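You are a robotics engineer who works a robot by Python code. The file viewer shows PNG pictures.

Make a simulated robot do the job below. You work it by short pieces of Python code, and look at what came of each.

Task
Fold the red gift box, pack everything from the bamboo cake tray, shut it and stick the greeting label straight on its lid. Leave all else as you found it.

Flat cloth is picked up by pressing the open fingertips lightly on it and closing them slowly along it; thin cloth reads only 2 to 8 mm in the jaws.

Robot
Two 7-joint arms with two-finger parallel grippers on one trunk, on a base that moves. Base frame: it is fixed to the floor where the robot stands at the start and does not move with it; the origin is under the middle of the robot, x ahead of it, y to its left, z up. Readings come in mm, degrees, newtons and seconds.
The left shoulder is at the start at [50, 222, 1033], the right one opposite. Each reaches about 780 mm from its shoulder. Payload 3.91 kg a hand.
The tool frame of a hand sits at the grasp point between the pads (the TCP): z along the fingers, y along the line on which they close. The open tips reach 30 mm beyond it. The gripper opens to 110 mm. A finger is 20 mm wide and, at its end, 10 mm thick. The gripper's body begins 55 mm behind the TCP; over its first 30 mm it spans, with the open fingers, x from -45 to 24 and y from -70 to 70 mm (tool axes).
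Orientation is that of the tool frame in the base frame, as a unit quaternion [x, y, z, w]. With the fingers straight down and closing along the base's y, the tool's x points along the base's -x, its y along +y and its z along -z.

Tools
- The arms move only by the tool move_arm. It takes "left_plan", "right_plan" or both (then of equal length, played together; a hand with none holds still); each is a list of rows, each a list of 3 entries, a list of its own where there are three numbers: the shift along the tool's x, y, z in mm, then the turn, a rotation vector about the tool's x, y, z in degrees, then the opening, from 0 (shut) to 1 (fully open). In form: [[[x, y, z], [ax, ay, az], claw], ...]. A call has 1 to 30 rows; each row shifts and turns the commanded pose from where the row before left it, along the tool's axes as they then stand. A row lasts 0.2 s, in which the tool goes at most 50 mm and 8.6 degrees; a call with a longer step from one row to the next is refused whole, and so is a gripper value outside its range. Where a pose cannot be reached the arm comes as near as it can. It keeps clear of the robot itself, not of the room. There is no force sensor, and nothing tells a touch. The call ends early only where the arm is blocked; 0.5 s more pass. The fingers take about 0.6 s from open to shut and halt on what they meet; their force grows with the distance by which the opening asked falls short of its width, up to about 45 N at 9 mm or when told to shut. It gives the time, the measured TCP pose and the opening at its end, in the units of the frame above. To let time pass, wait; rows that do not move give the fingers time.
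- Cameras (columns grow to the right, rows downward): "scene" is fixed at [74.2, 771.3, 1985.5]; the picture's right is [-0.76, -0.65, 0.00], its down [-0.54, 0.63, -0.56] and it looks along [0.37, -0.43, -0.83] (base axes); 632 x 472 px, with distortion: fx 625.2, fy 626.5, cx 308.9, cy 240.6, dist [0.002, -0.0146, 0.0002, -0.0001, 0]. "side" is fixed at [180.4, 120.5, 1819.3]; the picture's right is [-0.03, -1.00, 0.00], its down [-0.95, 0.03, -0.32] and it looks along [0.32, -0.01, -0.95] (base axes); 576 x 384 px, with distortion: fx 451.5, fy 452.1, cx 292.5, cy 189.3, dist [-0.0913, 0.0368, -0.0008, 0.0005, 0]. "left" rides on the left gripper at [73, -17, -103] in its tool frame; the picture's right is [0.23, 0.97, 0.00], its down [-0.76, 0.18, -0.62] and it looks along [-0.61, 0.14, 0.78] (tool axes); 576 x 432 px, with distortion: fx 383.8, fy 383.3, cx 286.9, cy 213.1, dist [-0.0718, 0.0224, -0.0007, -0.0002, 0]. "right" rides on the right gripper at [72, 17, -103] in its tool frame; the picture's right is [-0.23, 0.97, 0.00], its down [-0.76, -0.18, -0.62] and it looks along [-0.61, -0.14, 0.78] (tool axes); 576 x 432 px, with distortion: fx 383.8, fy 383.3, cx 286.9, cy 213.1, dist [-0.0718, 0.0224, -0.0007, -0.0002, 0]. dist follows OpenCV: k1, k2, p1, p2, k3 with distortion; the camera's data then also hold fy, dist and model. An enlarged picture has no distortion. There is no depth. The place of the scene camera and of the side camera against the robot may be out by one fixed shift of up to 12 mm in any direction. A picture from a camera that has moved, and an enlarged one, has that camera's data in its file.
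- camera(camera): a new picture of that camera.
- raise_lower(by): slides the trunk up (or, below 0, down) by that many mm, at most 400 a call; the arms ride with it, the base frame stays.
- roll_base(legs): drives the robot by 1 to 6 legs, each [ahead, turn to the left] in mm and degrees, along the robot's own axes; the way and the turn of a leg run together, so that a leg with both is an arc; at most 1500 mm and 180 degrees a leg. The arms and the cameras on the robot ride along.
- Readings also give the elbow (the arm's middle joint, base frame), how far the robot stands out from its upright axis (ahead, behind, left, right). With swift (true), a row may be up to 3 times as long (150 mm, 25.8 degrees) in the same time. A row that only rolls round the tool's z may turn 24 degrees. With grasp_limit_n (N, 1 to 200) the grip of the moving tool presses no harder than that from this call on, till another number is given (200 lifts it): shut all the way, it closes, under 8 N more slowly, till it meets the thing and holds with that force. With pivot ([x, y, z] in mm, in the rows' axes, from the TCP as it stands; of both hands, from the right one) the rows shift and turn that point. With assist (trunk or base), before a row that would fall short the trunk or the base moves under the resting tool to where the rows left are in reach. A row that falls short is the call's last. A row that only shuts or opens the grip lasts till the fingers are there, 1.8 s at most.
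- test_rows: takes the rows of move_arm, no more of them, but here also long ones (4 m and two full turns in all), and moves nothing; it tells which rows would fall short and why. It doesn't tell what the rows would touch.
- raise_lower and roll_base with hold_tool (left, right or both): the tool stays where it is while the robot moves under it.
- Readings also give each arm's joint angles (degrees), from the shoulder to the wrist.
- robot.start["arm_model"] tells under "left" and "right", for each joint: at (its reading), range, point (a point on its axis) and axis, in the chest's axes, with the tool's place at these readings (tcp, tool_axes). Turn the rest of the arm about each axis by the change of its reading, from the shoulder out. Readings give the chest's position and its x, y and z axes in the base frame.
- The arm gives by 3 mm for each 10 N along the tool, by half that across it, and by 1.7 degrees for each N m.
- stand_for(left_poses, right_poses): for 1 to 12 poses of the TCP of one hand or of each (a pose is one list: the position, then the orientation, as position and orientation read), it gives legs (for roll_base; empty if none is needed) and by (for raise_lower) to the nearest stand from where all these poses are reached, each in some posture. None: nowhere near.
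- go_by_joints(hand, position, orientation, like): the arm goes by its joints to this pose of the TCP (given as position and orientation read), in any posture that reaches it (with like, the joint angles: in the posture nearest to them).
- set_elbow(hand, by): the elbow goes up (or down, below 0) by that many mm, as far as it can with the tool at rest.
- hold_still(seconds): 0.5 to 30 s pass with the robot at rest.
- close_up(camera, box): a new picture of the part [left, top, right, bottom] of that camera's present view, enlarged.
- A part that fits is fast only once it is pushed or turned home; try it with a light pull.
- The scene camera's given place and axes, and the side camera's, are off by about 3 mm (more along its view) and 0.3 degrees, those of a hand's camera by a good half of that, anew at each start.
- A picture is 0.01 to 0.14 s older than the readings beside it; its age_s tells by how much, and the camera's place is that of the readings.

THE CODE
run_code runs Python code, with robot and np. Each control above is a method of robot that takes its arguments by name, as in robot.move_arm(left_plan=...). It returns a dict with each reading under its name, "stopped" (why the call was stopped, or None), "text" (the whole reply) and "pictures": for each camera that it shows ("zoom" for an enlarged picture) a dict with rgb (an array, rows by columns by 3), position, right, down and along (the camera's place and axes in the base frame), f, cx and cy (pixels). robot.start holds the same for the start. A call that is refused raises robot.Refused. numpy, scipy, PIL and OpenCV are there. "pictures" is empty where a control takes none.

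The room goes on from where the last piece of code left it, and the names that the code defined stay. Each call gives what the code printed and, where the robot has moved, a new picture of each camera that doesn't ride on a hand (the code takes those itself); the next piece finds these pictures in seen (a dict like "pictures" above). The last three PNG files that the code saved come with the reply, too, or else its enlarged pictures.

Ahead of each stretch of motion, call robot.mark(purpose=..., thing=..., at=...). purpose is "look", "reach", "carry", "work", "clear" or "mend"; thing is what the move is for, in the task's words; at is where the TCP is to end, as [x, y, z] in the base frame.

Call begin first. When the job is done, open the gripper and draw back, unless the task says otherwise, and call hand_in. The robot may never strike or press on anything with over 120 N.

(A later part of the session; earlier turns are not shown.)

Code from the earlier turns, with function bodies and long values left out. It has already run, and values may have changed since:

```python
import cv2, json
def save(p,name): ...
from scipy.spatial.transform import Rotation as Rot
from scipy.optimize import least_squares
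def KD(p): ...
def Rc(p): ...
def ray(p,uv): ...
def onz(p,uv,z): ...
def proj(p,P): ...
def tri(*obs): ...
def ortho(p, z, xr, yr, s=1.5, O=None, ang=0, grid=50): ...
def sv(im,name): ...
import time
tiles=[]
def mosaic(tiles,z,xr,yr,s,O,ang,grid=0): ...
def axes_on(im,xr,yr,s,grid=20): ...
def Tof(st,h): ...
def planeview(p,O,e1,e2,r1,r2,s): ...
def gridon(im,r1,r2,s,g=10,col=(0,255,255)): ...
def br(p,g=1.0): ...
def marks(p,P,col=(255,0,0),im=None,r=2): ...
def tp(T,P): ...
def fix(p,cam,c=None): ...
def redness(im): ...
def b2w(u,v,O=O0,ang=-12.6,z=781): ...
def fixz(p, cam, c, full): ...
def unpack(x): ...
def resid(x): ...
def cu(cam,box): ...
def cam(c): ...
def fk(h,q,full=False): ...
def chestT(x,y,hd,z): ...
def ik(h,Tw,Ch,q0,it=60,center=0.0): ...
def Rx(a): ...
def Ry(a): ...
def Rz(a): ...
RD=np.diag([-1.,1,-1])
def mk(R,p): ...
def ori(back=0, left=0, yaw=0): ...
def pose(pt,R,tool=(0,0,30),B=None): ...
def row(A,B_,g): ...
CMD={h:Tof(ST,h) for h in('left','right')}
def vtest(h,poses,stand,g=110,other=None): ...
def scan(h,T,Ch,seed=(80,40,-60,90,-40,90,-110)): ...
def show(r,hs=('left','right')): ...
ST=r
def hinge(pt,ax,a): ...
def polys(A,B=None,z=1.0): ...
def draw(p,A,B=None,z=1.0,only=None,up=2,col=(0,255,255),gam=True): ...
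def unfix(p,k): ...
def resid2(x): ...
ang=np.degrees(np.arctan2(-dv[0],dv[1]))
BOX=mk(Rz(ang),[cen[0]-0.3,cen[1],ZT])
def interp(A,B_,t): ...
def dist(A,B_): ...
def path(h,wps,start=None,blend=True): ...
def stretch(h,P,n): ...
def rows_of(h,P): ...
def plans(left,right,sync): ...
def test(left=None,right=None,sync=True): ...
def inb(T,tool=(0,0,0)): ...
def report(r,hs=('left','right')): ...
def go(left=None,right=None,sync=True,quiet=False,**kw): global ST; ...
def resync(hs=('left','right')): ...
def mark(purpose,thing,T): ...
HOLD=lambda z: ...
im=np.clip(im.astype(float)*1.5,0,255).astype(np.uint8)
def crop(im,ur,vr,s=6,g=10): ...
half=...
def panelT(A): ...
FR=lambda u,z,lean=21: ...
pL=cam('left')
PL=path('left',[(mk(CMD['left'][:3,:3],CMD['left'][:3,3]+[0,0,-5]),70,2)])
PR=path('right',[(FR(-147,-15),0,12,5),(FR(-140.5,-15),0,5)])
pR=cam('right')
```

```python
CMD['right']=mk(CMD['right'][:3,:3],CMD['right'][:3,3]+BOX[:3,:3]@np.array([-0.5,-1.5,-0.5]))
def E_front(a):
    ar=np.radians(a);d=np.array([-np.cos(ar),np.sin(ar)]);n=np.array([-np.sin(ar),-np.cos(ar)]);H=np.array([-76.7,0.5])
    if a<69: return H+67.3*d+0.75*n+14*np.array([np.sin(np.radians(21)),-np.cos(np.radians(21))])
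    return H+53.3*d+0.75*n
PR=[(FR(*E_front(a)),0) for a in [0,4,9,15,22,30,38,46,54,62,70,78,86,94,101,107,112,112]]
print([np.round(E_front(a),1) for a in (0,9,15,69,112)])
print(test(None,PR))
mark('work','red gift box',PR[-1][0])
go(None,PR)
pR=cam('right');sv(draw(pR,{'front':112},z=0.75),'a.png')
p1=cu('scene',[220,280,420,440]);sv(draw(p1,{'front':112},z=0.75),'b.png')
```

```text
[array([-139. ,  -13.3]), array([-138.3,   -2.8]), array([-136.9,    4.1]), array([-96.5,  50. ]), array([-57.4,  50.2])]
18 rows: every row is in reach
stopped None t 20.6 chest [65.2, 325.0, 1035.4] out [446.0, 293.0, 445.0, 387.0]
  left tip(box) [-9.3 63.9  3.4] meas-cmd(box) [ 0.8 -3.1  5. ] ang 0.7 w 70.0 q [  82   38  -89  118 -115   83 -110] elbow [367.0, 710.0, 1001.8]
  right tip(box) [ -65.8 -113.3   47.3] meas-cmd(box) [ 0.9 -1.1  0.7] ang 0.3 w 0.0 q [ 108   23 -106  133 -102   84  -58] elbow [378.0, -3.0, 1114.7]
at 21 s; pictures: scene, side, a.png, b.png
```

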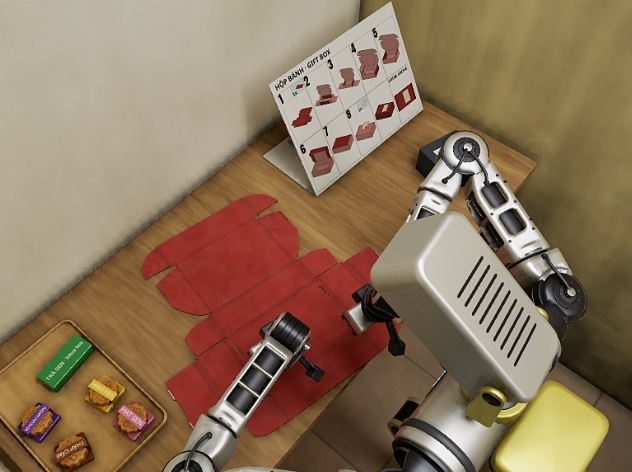

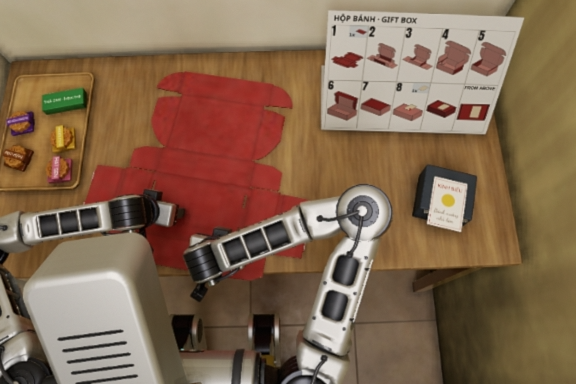

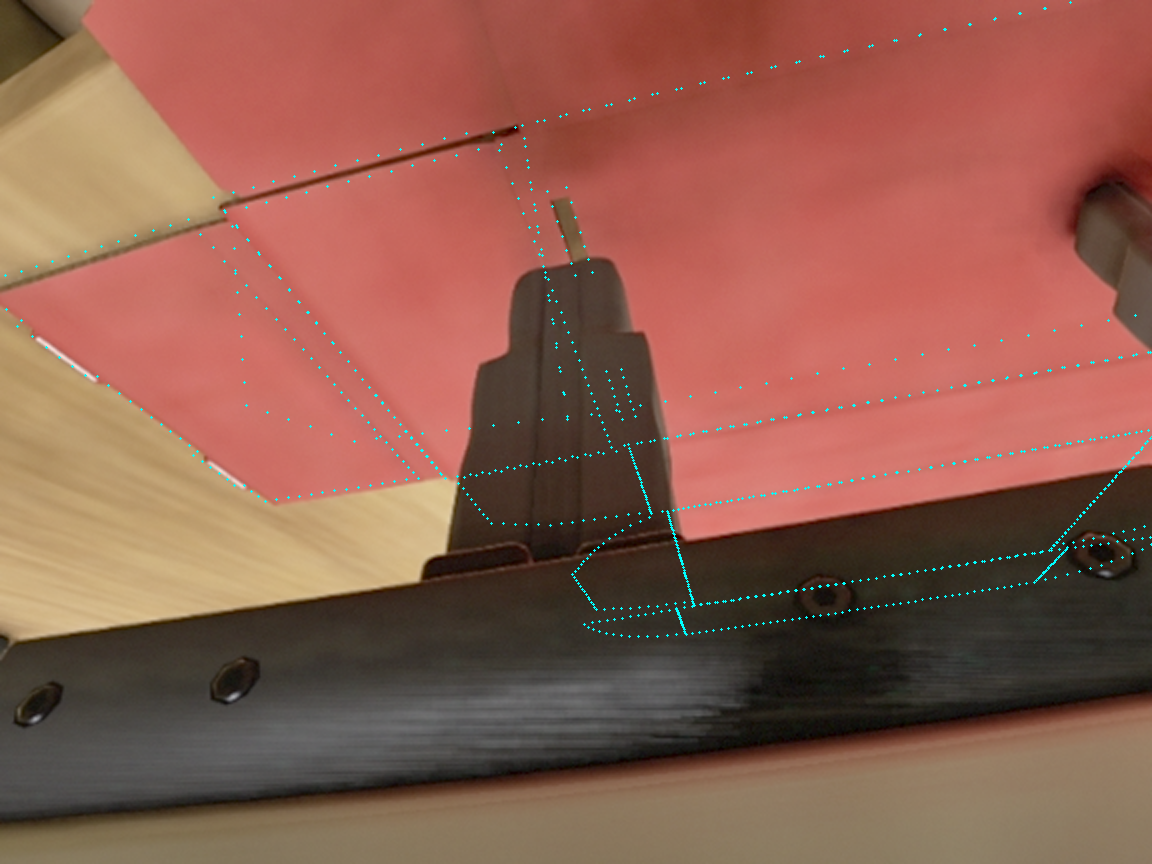

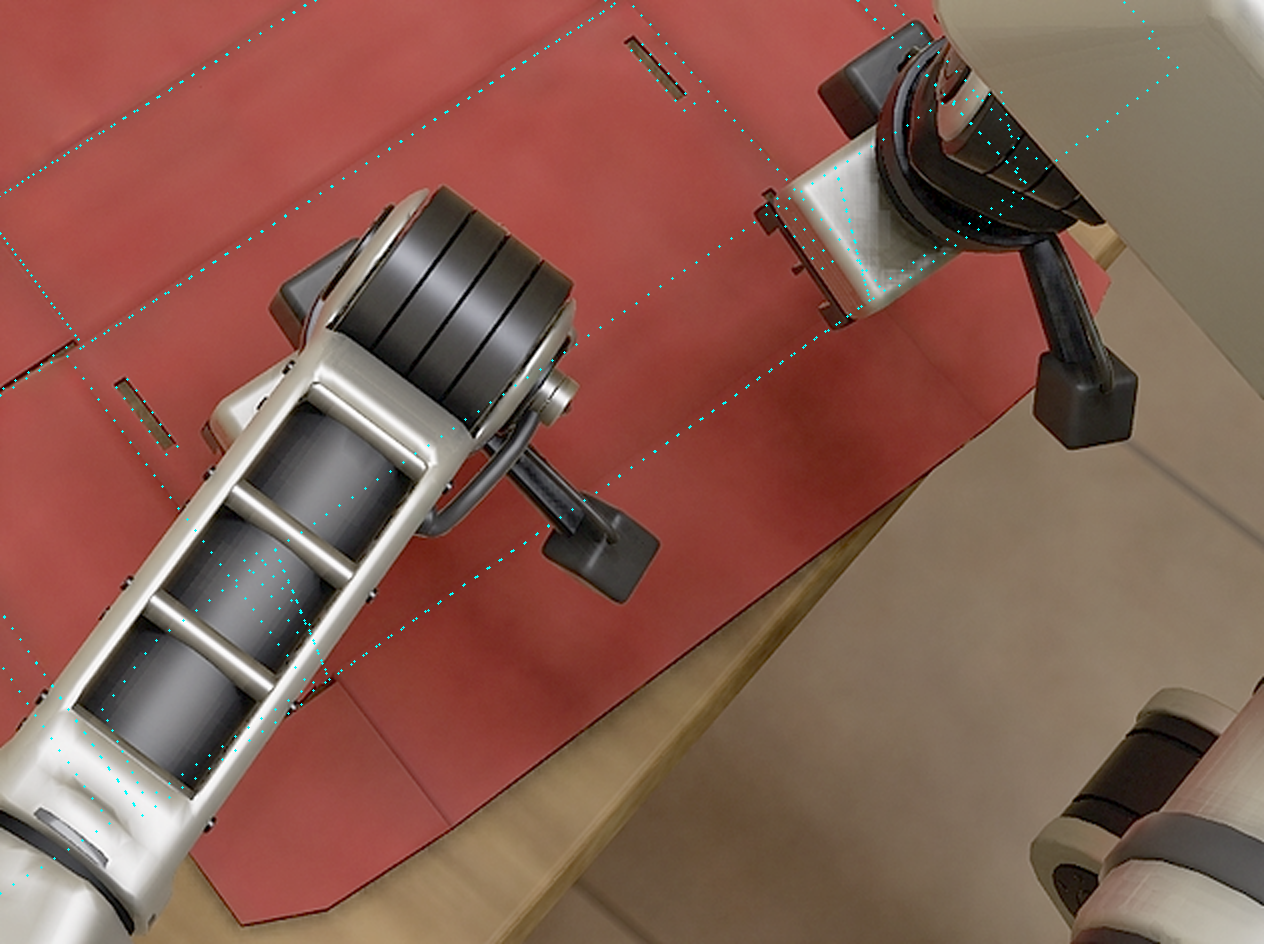

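```python
from scipy.ndimage import map_coordinates, gaussian_filter
from matplotlib.path import Path as MPath
```

```text
Traceback (most recent call last):
  File "code27", line 3, in <module>
    from matplotlib.path import Path as MPath
ModuleNotFoundError: No module named 'matplotlib'
at 21 s; pictures: none, as the robot has not moved
```

```python
from scipy.ndimage import map_coordinates, gaussian_filter
HINGE_EDGES={'base':[0,1,2],'front':[0],'back':[0,2],'lid':[0,2],'tuck':[0],'fear':[5],'bear':[5],'dust':[10],'tear':[8],'outer':[2,5],'strip':[1,3],'inner':[11]}
def edge_samples(step=6):
    S=[]
    for k,poly in half.items():
        P=np.array(poly,float);n=len(P);cl=k not in('base','front','back','lid','tuck')
        area=np.sum(P[:,0]*np.roll(P[:,1],-1)-np.roll(P[:,0],-1)*P[:,1])
        for i in range(n if cl else n-1):
            if i in HINGE_EDGES.get(k,[]) or (k in('front','back','lid','tuck') and i==1): continue
            a,b=P[i],P[(i+1)%n];L=np.linalg.norm(b-a)
            if L<4.5: continue
            t=(b-a)/L;nr=np.array([t[1],-t[0]])*np.sign(area)
            if k.startswith('slot'): nr=-nr
            m=max(1,int(L/step))
            for j in range(m):
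                q=a+(b-a)*(j+0.5)/m
                for s in(1,-1): S.append((k,s,q[0],s*q[1],nr[0],s*nr[1]))
    return S
ES=edge_samples()
def inpoly(k,s,uv):
    P=np.array(half[k],np.float32);return cv2.pointPolygonTest(P,(float(uv[0]),float(s*uv[1])),False)>=0
def visible(o,X,k,s,T):
    for (k2,s2),M_ in T.items():
        if k2.startswith('slot') or (k2==k and (s2==s or k in('base','front','back','lid','tuck'))) or (k.startswith('slot') and k2=='base'): continue
        a=M_[:3,:3].T@(o-M_[:3,3]);b=M_[:3,:3].T@(X-M_[:3,3]);a[2]-=.75;b[2]-=.75
        if a[2]*b[2]<0 and abs(b[2])>1.2:
            t=a[2]/(a[2]-b[2])
            if inpoly(k2,s2,(a+t*(b-a))[:2]): return False
    return True
def boxof(v,B0): return mk(Rz(v[2])@B0[:3,:3],B0[:3,3]+np.array([v[0],v[1],0]))
def fit(pics,A,free=(),B=None,posefree=True,ranges=(4,2,1.2),only=None,manual=(),verbose=True,skip=()):
    B=(BOX if B is None else B).copy();A=dict(A);free=list(free)
    RG=[gaussian_filter(p['rgb'][...,0].astype(float)-p['rgb'][...,1],0.7) for p in pics]
    RR=[gaussian_filter(p['rgb'][...,0].astype(float),0.7) for p in pics]
    for rg in ranges:
        T={kk:B@M_ for kk,M_ in panelT(A).items()};O=[]
        for ip,p in enumerate(pics):
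            h,w=RG[ip].shape;o=np.array(p['position']);Rm=Rc(p)
            for k,s,u,v,nu,nv in ES:
                if (only and k not in only) or k in skip or (k,s) in skip: continue
                M_=T[k,s];X=tp(M_,(u,v,.75));d=o-X;dn=np.linalg.norm(d);cs=M_[:3,2]@d/dn
                if abs(cs)<0.12: continue
                z=1.5 if cs>0 else 0.;X=tp(M_,(u,v,z));Xc=Rm@(X-o)
                if Xc[2]<30 or np.hypot(Xc[0],Xc[1])>1.1*Xc[2]: continue
                uv=proj(p,[X,tp(M_,(u-nv,v+nu,z)),tp(M_,(u+nu,v+nv,z))])
                if not(4<uv[0,0]<w-5 and 4<uv[0,1]<h-5): continue
                t=uv[1]-uv[0];t/=np.linalg.norm(t);n=np.array([t[1],-t[0]]);n*=np.sign(n@(uv[2]-uv[0]))
                ppm=p['f']/Xc[2];R_=max(2.0,rg*ppm)
                if not visible(o,X,k,s,T): continue
                ss=np.arange(-R_-3,R_+3.01,0.25);Q=uv[0]+ss[:,None]*n
                pr=sum(map_coordinates(RG[ip],[(Q+j*t)[:,1],(Q+j*t)[:,0]],order=1,mode='nearest') for j in(-1.5,0,1.5))/3
                rr=map_coordinates(RR[ip],[Q[:,1],Q[:,0]],order=1,mode='nearest')
                gd=pr[:-8]-pr[8:];gd[:8]=0;gd[-8:]=0;i=int(np.argmax(gd))
                ii=max(i-4,0)
                if gd[i]<10 or pr[ii]<0.5*rr[ii] or pr[ii]<30 or i<=8 or i>=len(gd)-9: continue
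                O.append((ip,k,s,(u,v,z),uv[0]+ss[i+4]*n,n,ppm))
        def res(x):
            Bx=boxof(x[:3],B) if posefree else B;Ax=dict(A);Ax.update(zip(free,x[3:]));Tx=panelT(Ax)
            r=np.zeros(len(O))
            for ip,p in enumerate(pics):
                I=[i for i,ob in enumerate(O) if ob[0]==ip]
                if not I: continue
                X=tp(Bx,np.array([tp(Tx[O[i][1],O[i][2]],O[i][3]) for i in I]))
                r[I]=np.sum((proj(p,X)-np.array([O[i][4] for i in I]))*np.array([O[i][5] for i in I]),1)/np.array([O[i][6] for i in I])
            m=[]
            for p,k,s,(u,v),px in manual:
                X=tp(Bx@Tx[k,s],(u,s*v,.75));m+=list(3*(proj(p,X)[0]-px)*((X-p['position'])@p['along'])/p['f'])
            return np.r_[r,m,x[:3]*0.02,(x[3:]-np.array([A.get(f,0.) for f in free]))*0.01]
        so=least_squares(res,np.r_[0,0,0,[A.get(f,0.) for f in free]],loss='cauchy',f_scale=max(0.3,rg/5),diff_step=None,x_scale=1.0)
        if posefree: B=boxof(so.x[:3],B)
        A.update(zip(free,so.x[3:]))
    if verbose:
        cnt={}
        for ob,r_ in zip(O,so.fun):
            if abs(r_)<0.8: nm=ob[1]+('L' if ob[2]>0 else 'R');cnt[nm]=cnt.get(nm,0)+1
        print('pose %.1f %.1f yaw %.2f'%(B[0,3],B[1,3],np.degrees(np.arctan2(B[1,0],B[0,0]))),{f:round(float(A[f]),1) for f in free},'n',len(O),'med %.2f'%(np.median(np.abs(so.fun[:len(O)])) if O else 0),cnt)
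    return B,A
BOX[2,3]=782.6
p2=cu('scene',[130,185,330,335]);p3=cu('side',[140,65,320,185]);p4=cu('scene',[150,320,290,440])
t0=time.time();B1,A1=fit([p1,p2,p3,p4],{},['front']);print(time.time()-t0)
B2,A2=fit([pR,cam('left')],{},['front'],B=B1)
sv(draw(p1,A1,B1,z=1.5),'a.png')
```

```text
pose 492.9 346.5 yaw -11.39 {'front': 0.6} n 584 med 0.19 {'frontL': 23, 'frontR': 19, 'fearL': 40, 'fearR': 8, 'bearL': 56, 'outerL': 22, 'slot1L': 28, 'slot1R': 24, 'slot2R': 3, 'bearR': 35, 'dustL': 55, 'dustR': 59, 'tuckL': 40, 'tuckR': 40, 'tearL': 38, 'tearR': 45, 'outerR': 5, 'stripL': 1, 'innerL': 21}
2.1984755992889404
pose 491.8 347.6 yaw -11.78 {'front': 0.5} n 121 med 0.20 {'fearR': 19, 'outerR': 11, 'stripR': 2, 'innerR': 32, 'slot2R': 9, 'fearL': 3, 'bearL': 5, 'outerL': 3, 'innerL': 10, 'slot1L': 11, 'slot2L': 8}
at 21 s; pictures: a.png
```

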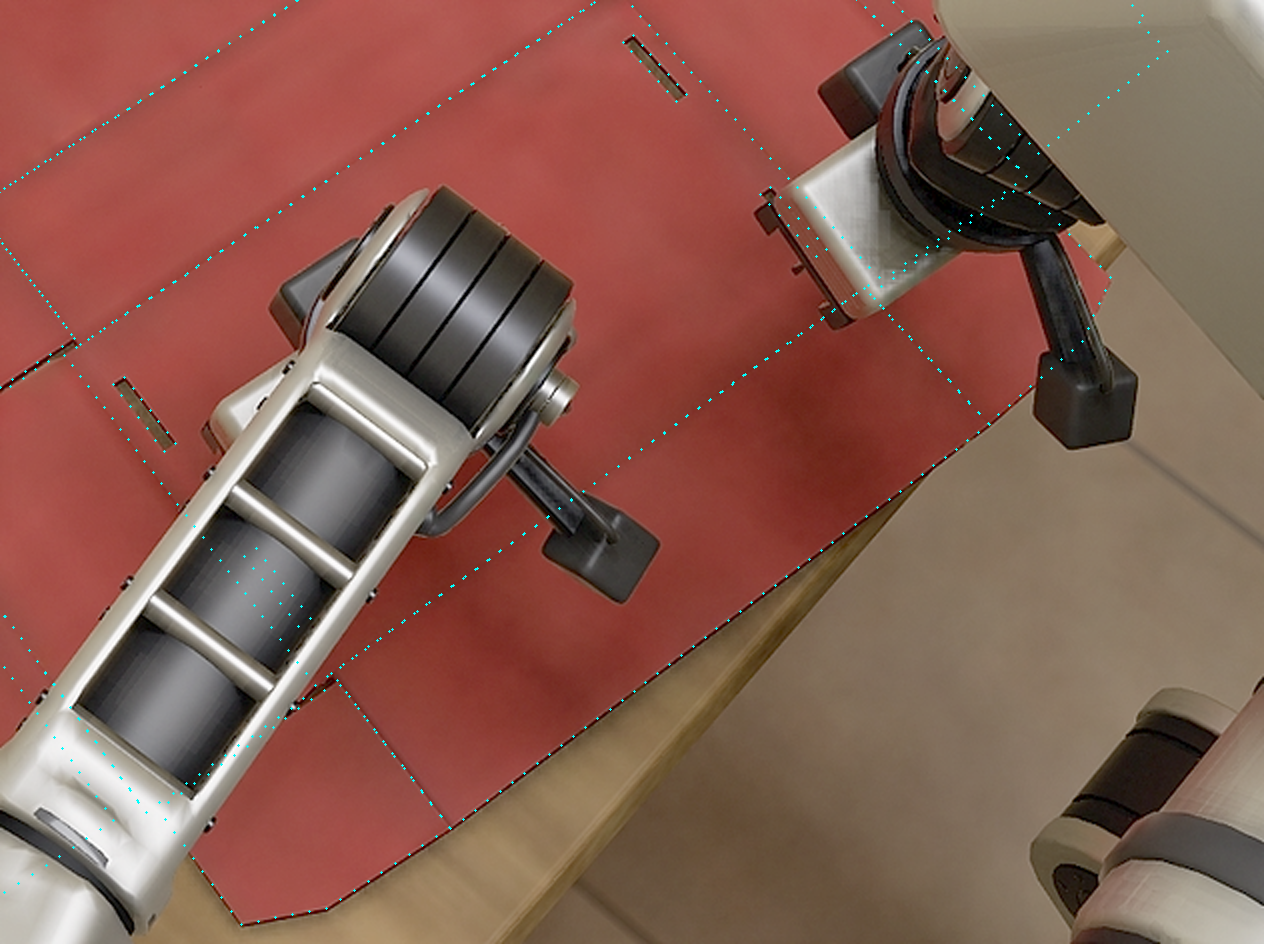

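```python
BOX=mk(Rz(-11.5),[492.5,346.9,782.6])
def oriU(back,side=0,yaw=90): return Rx(-side)@Ry(-back)@Rz(yaw)@RD
FR2=lambda u,z,lean:pose((u,-115,z),oriU(lean),(0,55,30))
for lean in (30,35,40,45):
    PR=path('right',[(FR2(-150,45,15),110,30,25),(FR2(-150,-10,lean),110,15),(FR2(-139,-8,lean),110,5),(FR2(-128,15,lean),110,10),(FR2(-60,50,20),110,20)])
    print(lean,test(None,PR))
pR=cu('right',[0,0,200,150]);save(pR,'a.png')
for uv in [(0,135),(60,100),(105,58)]: print(inb(mk(np.eye(3),onz(cam('right'),(uv[0]/2,uv[1]/2),782.6))))
print(tp(np.linalg.inv(BOX),[[337,250,782],[337,300,782]]))
```

```text
30 24 rows: every row is in reach
35 24 rows: every row is in reach
40 24 rows: every row is in reach
45 25 rows: every row is in reach
[-112.2 -225.6    0. ]
[-115.4 -207.     0. ]
[-120.6 -191.5    0. ]
[[-133.1 -126.    -0.6]
 [-143.   -77.    -0.6]]
at 21 s; pictures: scene, side, a.png
```

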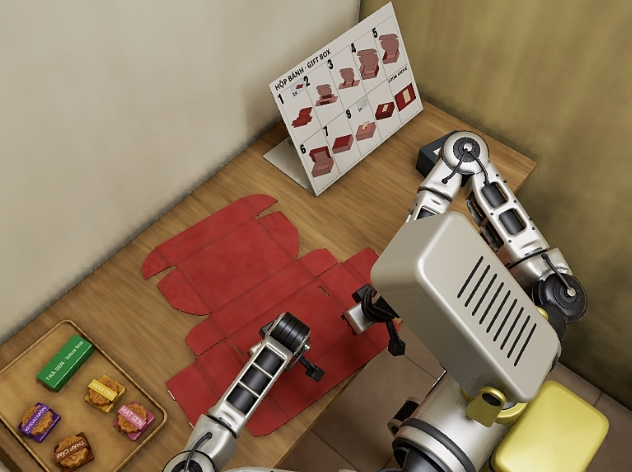

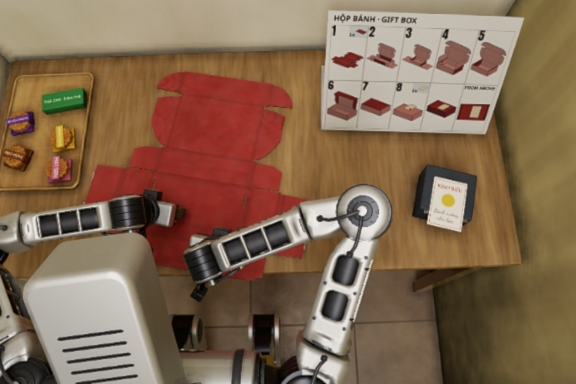

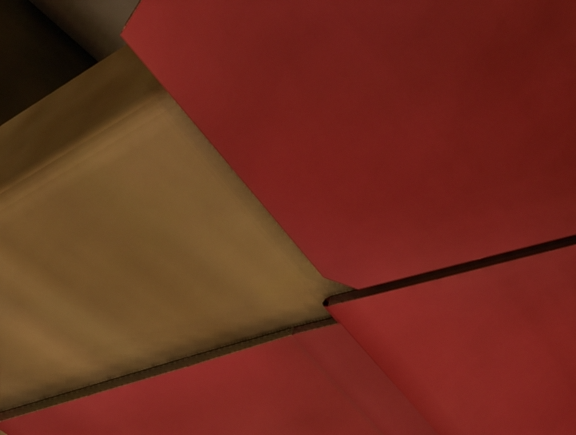

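```python
def shift(h,d,B=None):
    B=BOX if B is None else B
    return mk(CMD[h][:3,:3],CMD[h][:3,3]+B[:3,:3]@np.array(d,float))
FR2=lambda u,z,lean,v=-106:pose((u,v,z),oriU(lean),(0,55,30))
PL=path('left',[(shift('left',(-19,0,0)),70,2),(shift('left',(-19,0,-3)),70,2)])
PR=path('right',[(FR2(-165,45,25),110,30,25),(FR2(-172,8,42),110,15)])
print(test(PL,PR))
mark('mend','red gift box',PR[-1][0])
go(PL,PR)
def fixed():
    return [cu('scene',[200,290,400,440]),cu('scene',[130,185,330,335]),cu('side',[140,65,320,185]),cu('scene',[150,320,290,440])]
Pf=fixed();B0=BOX.copy();B0[:3,3]+=BOX[:3,:3]@np.array([-17,0,0])
B1,A1=fit(Pf,{},['front'],B=B0,ranges=(8,3,1.5))
pR=cam('right');pL=cam('left');B2,A2=fit([pR,pL],{},['front'],B=B1)
sv(draw(pR,{},B1,z=1.5),'a.png')
```

```text
14 rows: every row is in reach
stopped None t 23.9 chest [66.5, 325.1, 1034.8] out [430.0, 293.0, 452.0, 293.0]
  left tip(box) [-26.2  65.6   2.8] meas-cmd(box) [ 4.1 -1.7  7.2] ang 1.1 w 70.0 q [  82   39  -89  123 -116   84 -107] elbow [358.7, 716.2, 995.7]
  right tip(box) [-130.2 -105.9   45.5] meas-cmd(box) [ 1.3 -0.   1. ] ang 0.9 w 110.0 q [ 116   -5 -111  144 -108   93 -110] elbow [385.5, 141.3, 1161.3]
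pose 481.3 348.9 yaw -11.16 {'front': 0.6} n 574 med 0.19 {'frontL': 21, 'frontR': 17, 'fearL': 28, 'fearR': 6, 'bearL': 65, 'dustL': 60, 'outerR': 9, 'outerL': 26, 'stripR': 1, 'slot1L': 24, 'slot1R': 18, 'slot2R': 12, 'bearR': 26, 'dustR': 57, 'tuckL': 40, 'tuckR': 40, 'tearR': 46, 'tearL': 36, 'stripL': 1, 'innerL': 21}
pose 485.1 347.8 yaw -11.29 {'front': -5.2} n 220 med 0.45 {'frontR': 18, 'fearR': 4, 'bearR': 13, 'bearL': 8, 'dustR': 31, 'dustL': 2, 'tearR': 14, 'slot1R': 11, 'slot1L': 12, 'slot2R': 10, 'innerL': 9, 'slot2L': 10}
at 24 s; pictures: scene, side, a.png
```

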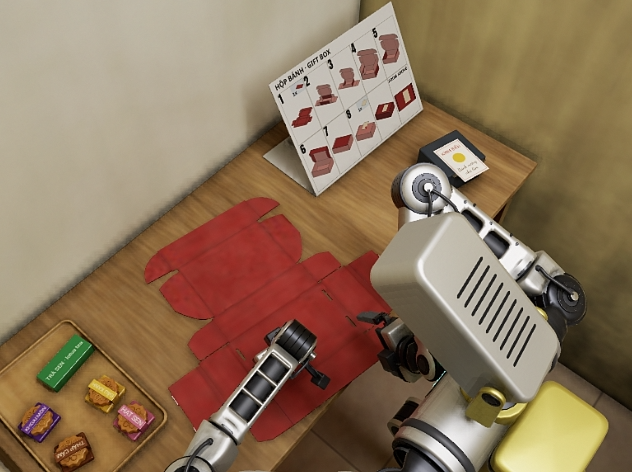

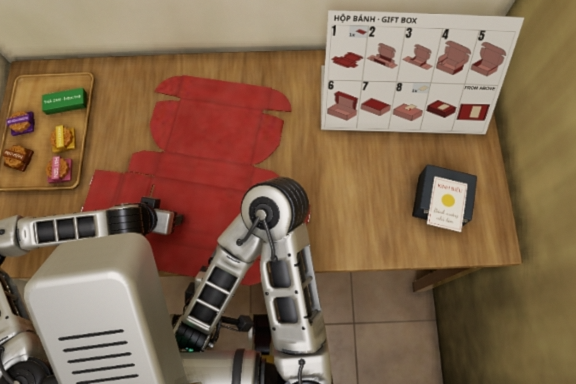

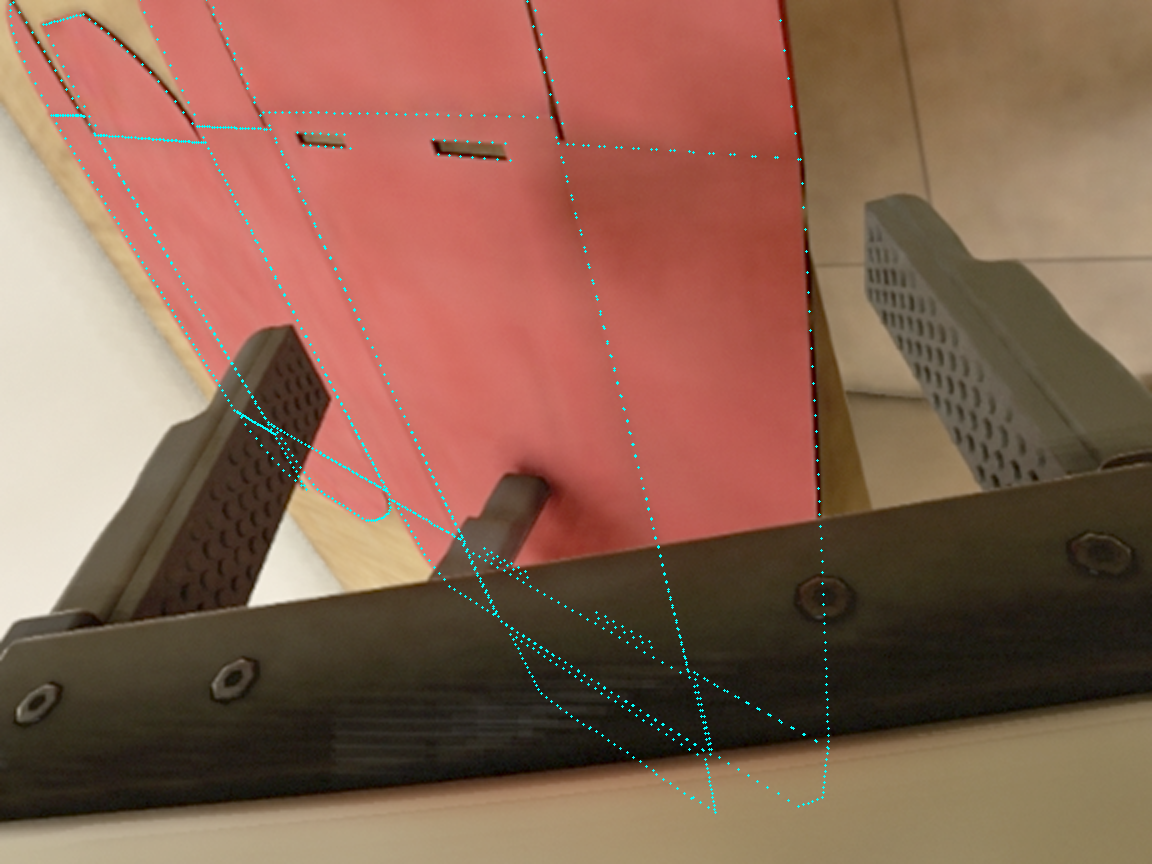

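```python
BOX=B1.copy()
print('R');fit([pR],{},[],B=B1);print('L');fit([pL],{},[],B=B1,ranges=(6,3,1.5))
print(inb(Tof(ST,'left'),(10,40,30)),inb(Tof(ST,'left'),(10,-40,30)), tp(np.linalg.inv(BOX),[[337,275,782]]))
sv(draw(pL,{},B1,z=1.5),'a.png')
def E2(a,lean,s=16):
    ar=np.radians(a);d=np.array([-np.cos(ar),np.sin(ar)]);n=np.array([-np.sin(ar),-np.cos(ar)]);H=np.array([-76.7,0.75])
    if a<90-lean: return H+67.3*d+0.75*n+s*np.array([np.sin(np.radians(lean)),-np.cos(np.radians(lean))])
    return H+(67.3-s)*d+0.75*n
print(E2(0,42))
PR=path('right',[(FR2(-150,-16,42),110,10,8),(FR2(-134,-16,42),110,8)])+[(FR2(*E2(a,42),42),110) for a in (0,4,8,12,16,20)]
print(test(None,PR))
```

```text
R
pose 482.3 348.7 yaw -11.36 {} n 188 med 1.02 {'frontR': 17, 'fearR': 6, 'bearR': 1, 'dustR': 22, 'dustL': 3, 'outerR': 10, 'slot1R': 12, 'slot2R': 12}
L
pose 481.6 348.3 yaw -11.33 {} n 49 med 0.24 {'fearL': 3, 'outerL': 6, 'innerL': 1, 'slot1L': 10, 'slot2L': 12}
[-23.2 106.1  -0.4] [-24.6  26.1  -0.5] [[-127.3 -100.4   -0.6]]
[-133.3  -11.9]
11 rows: every row is in reach
at 24 s; pictures: scene, side, a.png
```

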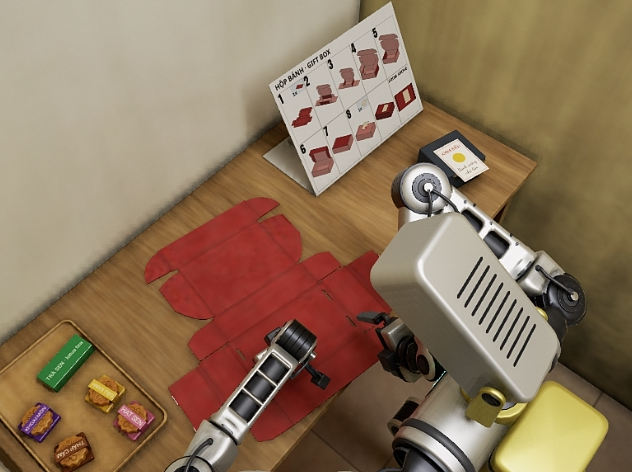

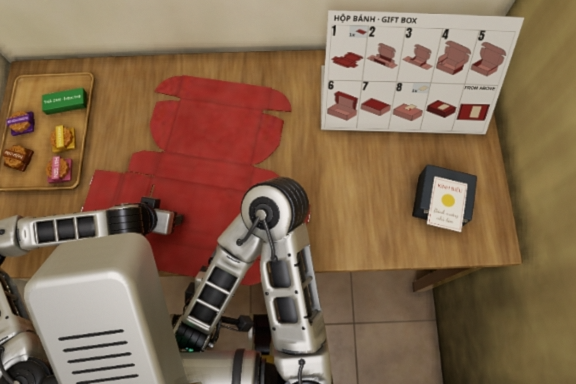

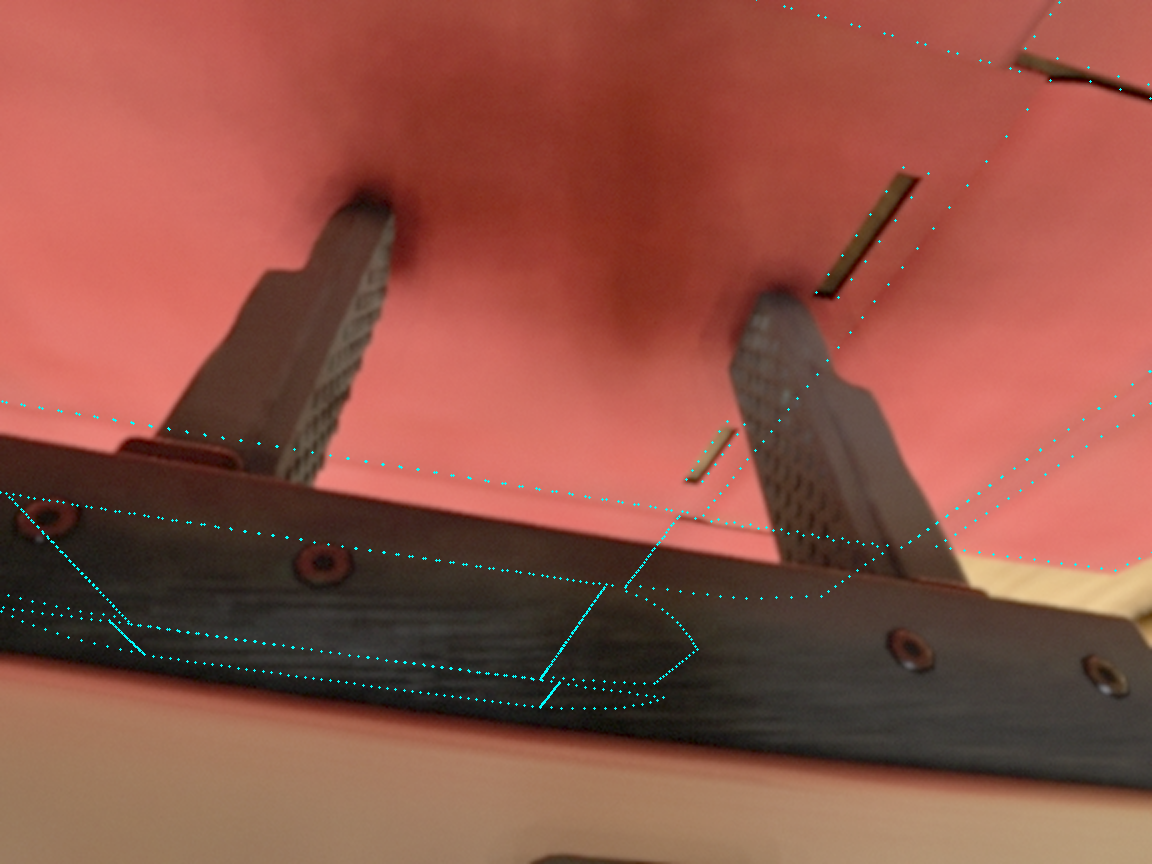

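```python
mark('work','red gift box',PR[-1][0])
go(None,PR)
print(inb(Tof(ST,'right'),(0,55,30)),E2(20,42))
Pf=fixed();pR=cam('right')
B1,A1=fit(Pf,{'front':18},['front'],ranges=(8,3,1.5))
sv(draw(pR,A1,B1,z=1.5),'a.png');sv(draw(Pf[0],A1,B1,z=1.5),'b.png')
```

```text
stopped None t 26.4 chest [66.5, 325.2, 1034.7] out [430.0, 293.0, 452.0, 293.0]
  left tip(box) [-14.4  65.9   2.9] meas-cmd(box) [ 4.1 -1.7  7.3] ang 1.2 w 70.0 q [  82   39  -89  123 -116   84 -107] elbow [358.7, 716.2, 995.7]
  right tip(box) [ -87.1 -104.8   47.8] meas-cmd(box) [1.9 1.3 0.2] ang 1.1 w 110.0 q [ 118    1 -115  142 -111   89 -118] elbow [379.2, 109.8, 1170.3]
[-128.6 -105.1   11.8] [-129.5   11.2]
pose 481.5 348.8 yaw -11.03 {'front': 22.0} n 560 med 0.20 {'frontL': 22, 'frontR': 15, 'fearL': 16, 'fearR': 2, 'bearL': 66, 'dustL': 58, 'outerR': 6, 'outerL': 25, 'slot1L': 24, 'slot1R': 18, 'slot2R': 12, 'bearR': 30, 'dustR': 56, 'tuckL': 40, 'tuckR': 40, 'tearL': 38, 'tearR': 46, 'stripL': 1, 'innerL': 21}
at 26 s; pictures: scene, side, a.png, b.png
```

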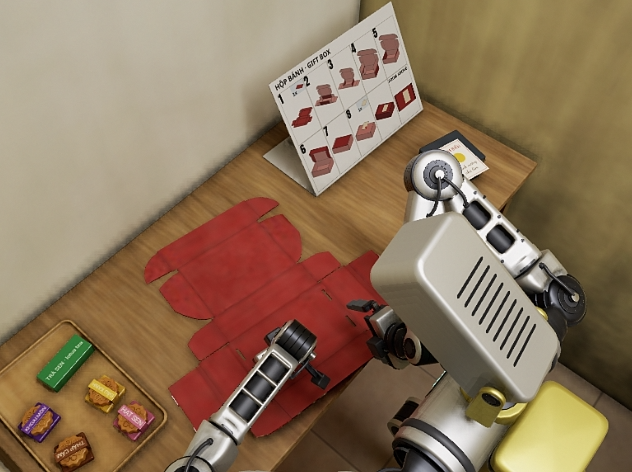

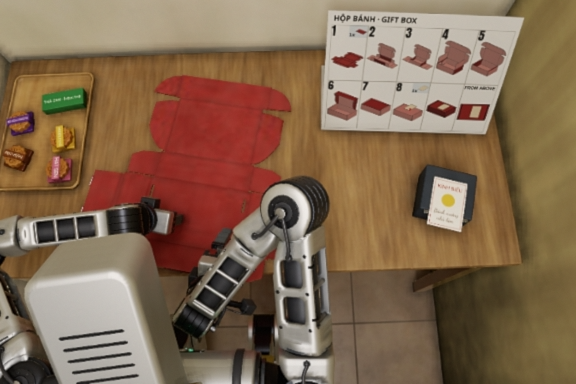

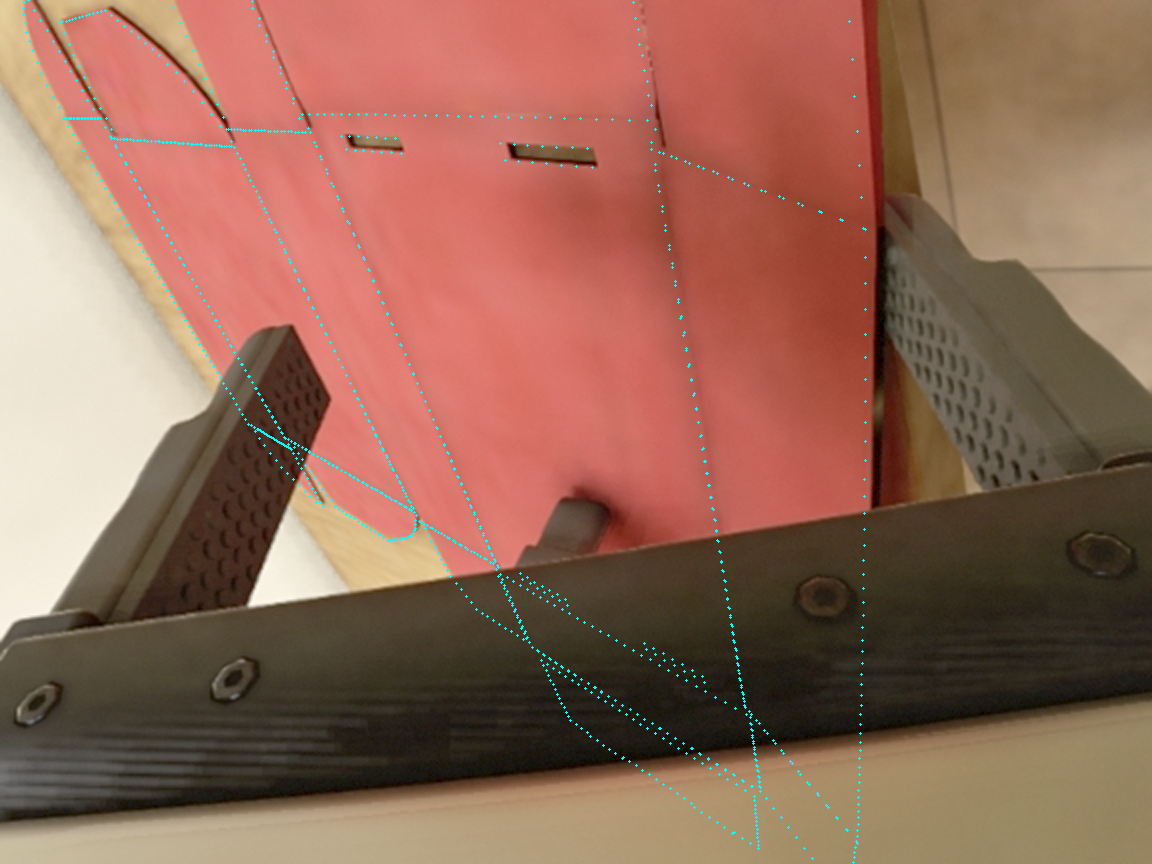

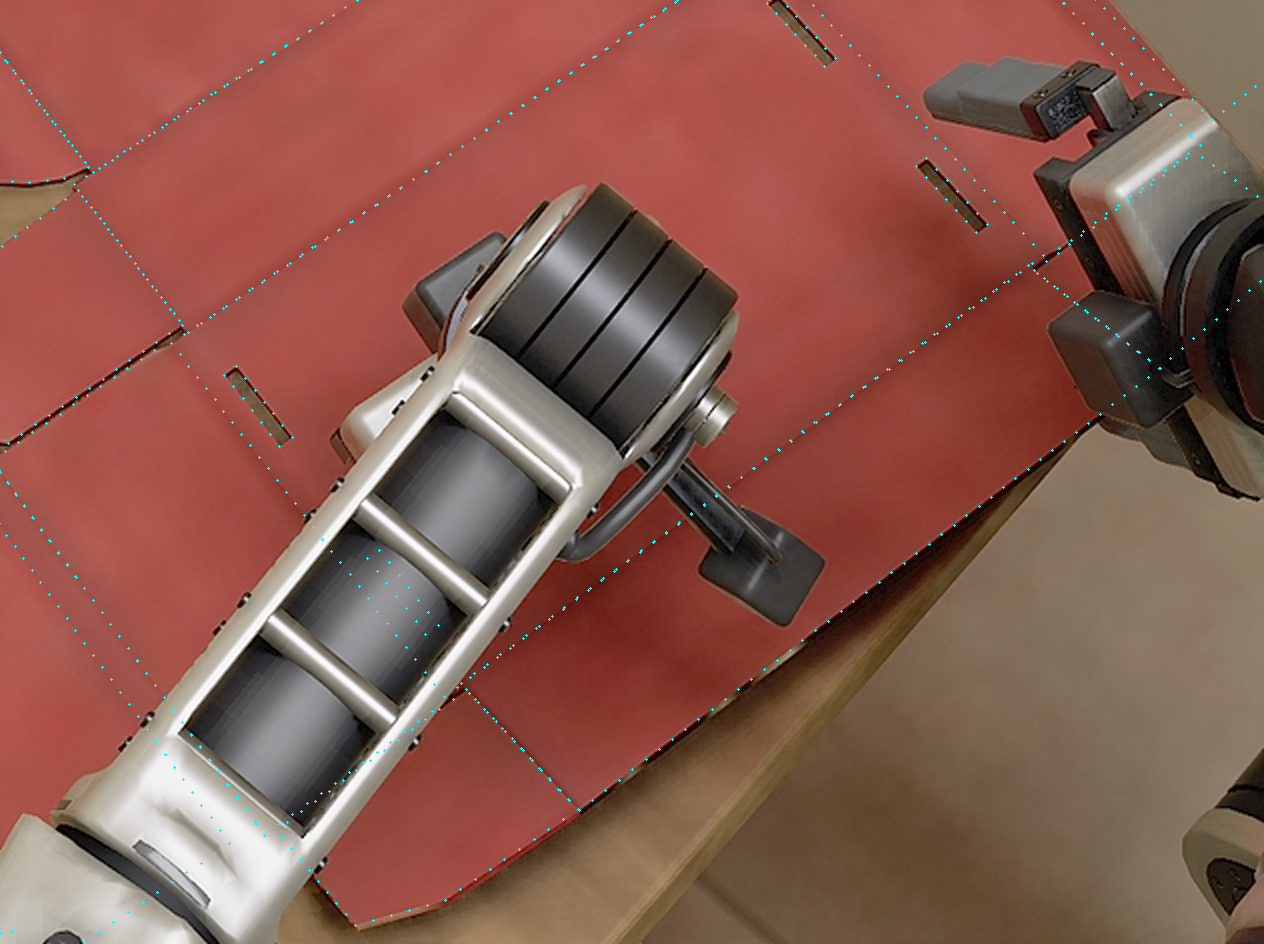

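```python
fit(Pf,A1,['front','fearL'],B=B1,ranges=(3,1.5))
AL=[(26,42),(33,42),(41,42),(49,42),(57,41),(65,39),(73,37),(81,34),(89,31),(96,28),(102,26),(108,25),(112,25),(112,25)]
PR=[(FR2(*E2(a,l,17),l),110) for a,l in AL]
print(test(None,PR))
mark('work','red gift box',PR[-1][0])
go(None,PR)
Pf=fixed();pR=cam('right')
B1,A1=fit(Pf,{'front':110},['front'],ranges=(8,3,1.5))
sv(draw(pR,A1,B1,z=.75),'a.png');sv(draw(Pf[0],A1,B1,z=.75),'b.png')
```

```text
pose 481.5 348.8 yaw -11.02 {'front': 22.0, 'fearL': -3.5} n 571 med 0.20 {'frontL': 22, 'frontR': 15, 'fearL': 24, 'fearR': 2, 'bearL': 66, 'dustL': 58, 'outerR': 6, 'outerL': 25, 'slot1L': 24, 'slot1R': 18, 'slot2R': 12, 'bearR': 29, 'dustR': 57, 'tuckL': 40, 'tuckR': 40, 'tearL': 38, 'tearR': 45, 'stripL': 1, 'innerL': 21}
14 rows: every row is in reach
stopped None t 29.5 chest [66.2, 325.3, 1034.8] out [448.0, 293.0, 452.0, 389.0]
  left tip(box) [-14.4  66.1   2.9] meas-cmd(box) [ 4.1 -1.6  7.2] ang 1.3 w 70.0 q [  81   39  -89  123 -116   84 -107] elbow [361.5, 716.8, 997.7]
  right tip(box) [  -9.2 -106.2   72. ] meas-cmd(box) [ 0.2 -0.1  1.4] ang 1.4 w 110.0 q [ 119   24 -113  126  -97   75 -158] elbow [359.4, 0.2, 1162.1]
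pose 481.9 349.0 yaw -10.79 {'front': 107.4} n 517 med 0.22 {'frontR': 12, 'fearR': 1, 'bearL': 66, 'dustL': 58, 'outerR': 15, 'outerL': 25, 'stripR': 1, 'slot1L': 24, 'slot1R': 17, 'slot2R': 3, 'bearR': 31, 'dustR': 58, 'tuckL': 40, 'tuckR': 40, 'tearL': 38, 'tearR': 45, 'stripL': 1, 'innerL': 21}
at 30 s; pictures: scene, side, a.png, b.png
```

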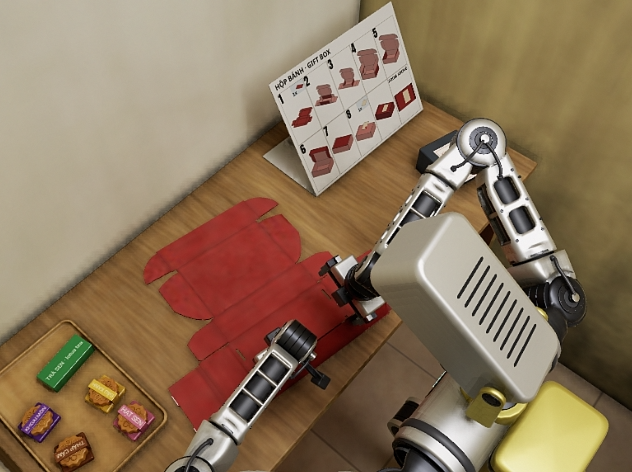

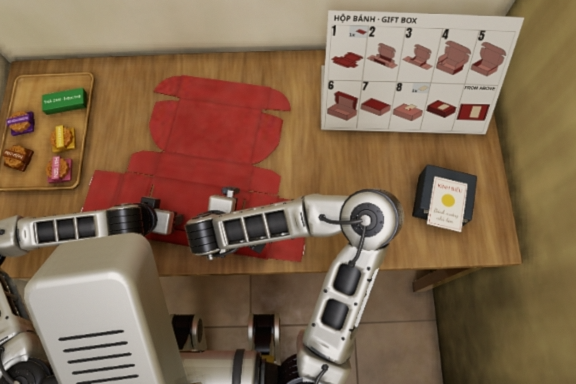

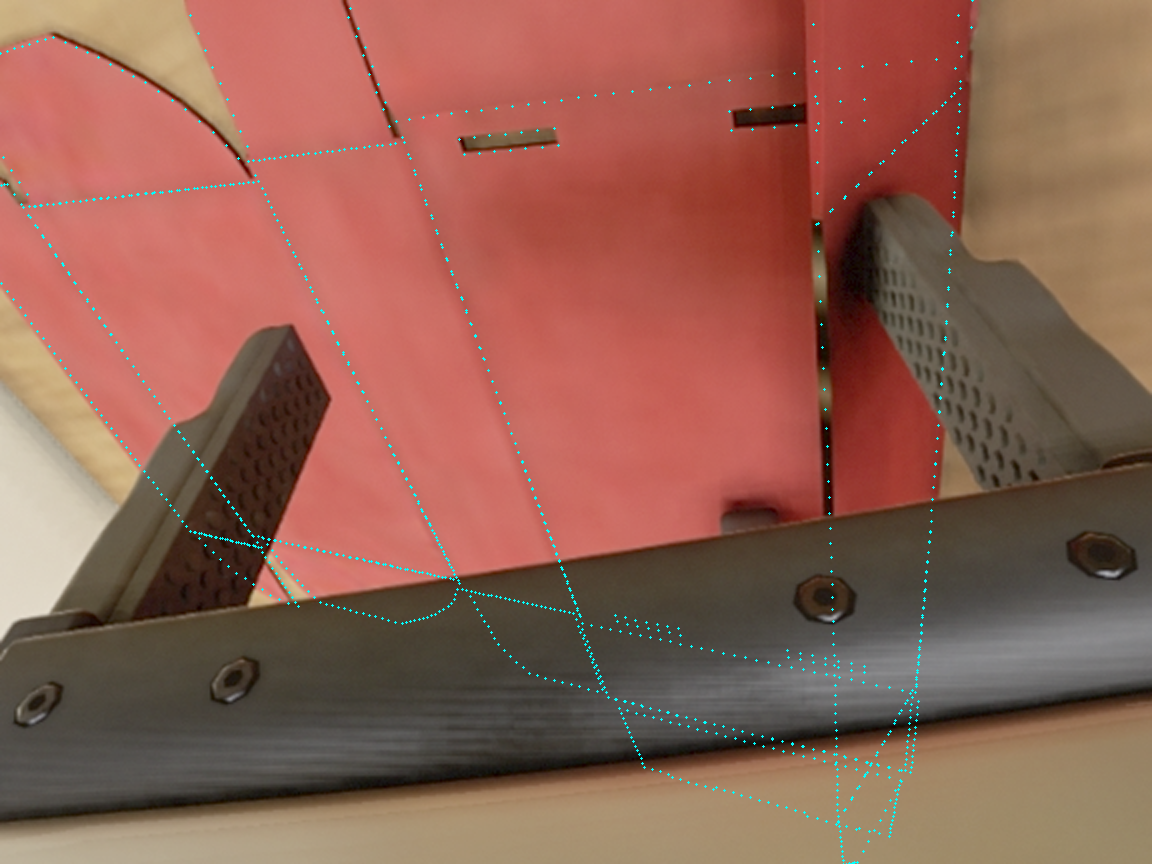

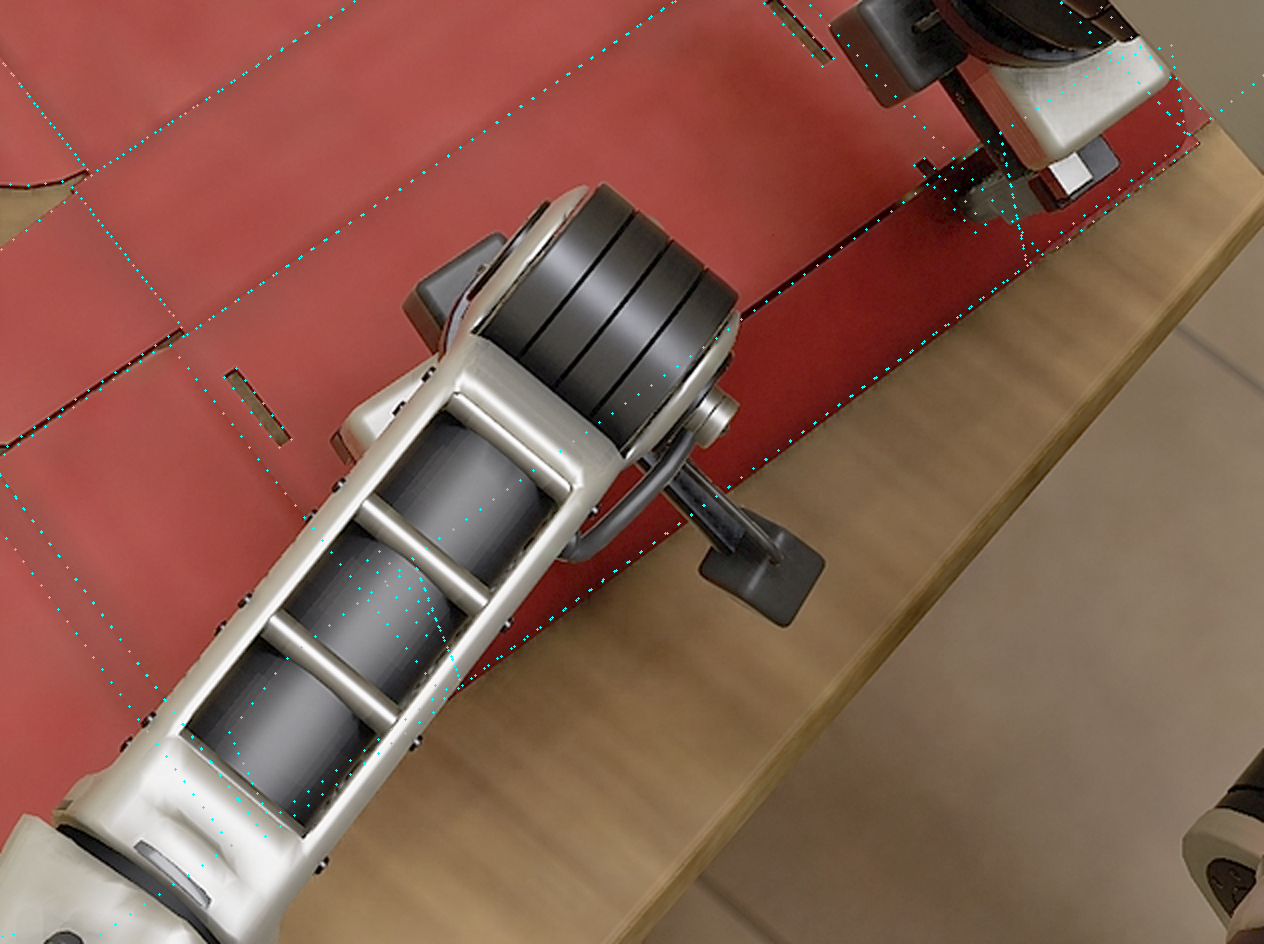

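```python
def rerr(h,r=None):
    r=ST if r is None else r
    return np.degrees(Rot.from_matrix(Tof(r,h)[:3,:3]@CMD[h][:3,:3].T).as_rotvec())
print(rerr('right'),rerr('left'))
BOX=B1.copy()
PR=[(FR2(*E2(a,l,17),l),110) for a,l in [(104,25),(94,25),(84,25),(76,25),(72,25)]]
mark('clear','red gift box',PR[-1][0])
go(None,PR);print(rerr('right'),rerr('left'))
Pf=fixed();pR=cam('right')
sv(draw(pR,{'front':80},B1,z=.75),'a.png');sv(draw(Pf[0],{'front':80},B1,z=.75),'b.png')
```

```text
[0.1 1.4 0. ] [-0.2 -1.1  0.6]
stopped None t 31.7 chest [66.3, 325.3, 1035.2] out [430.0, 293.0, 452.0, 380.0]
  left tip(box) [-14.7  65.9   2.8] meas-cmd(box) [ 4.  -1.7  7.2] ang 1.2 w 70.0 q [  81   39  -89  123 -116   84 -107] elbow [361.1, 715.5, 999.8]
  right tip(box) [ -41.2 -104.5   71.5] meas-cmd(box) [2.6 1.6 0.2] ang 1.3 w 110.0 q [ 120   21 -112  131  -96   75 -151] elbow [361.1, 7.4, 1169.8]
[ 0.2  1.3 -0.3] [-0.2 -1.   0.6]
at 32 s; pictures: scene, side, a.png, b.png
```

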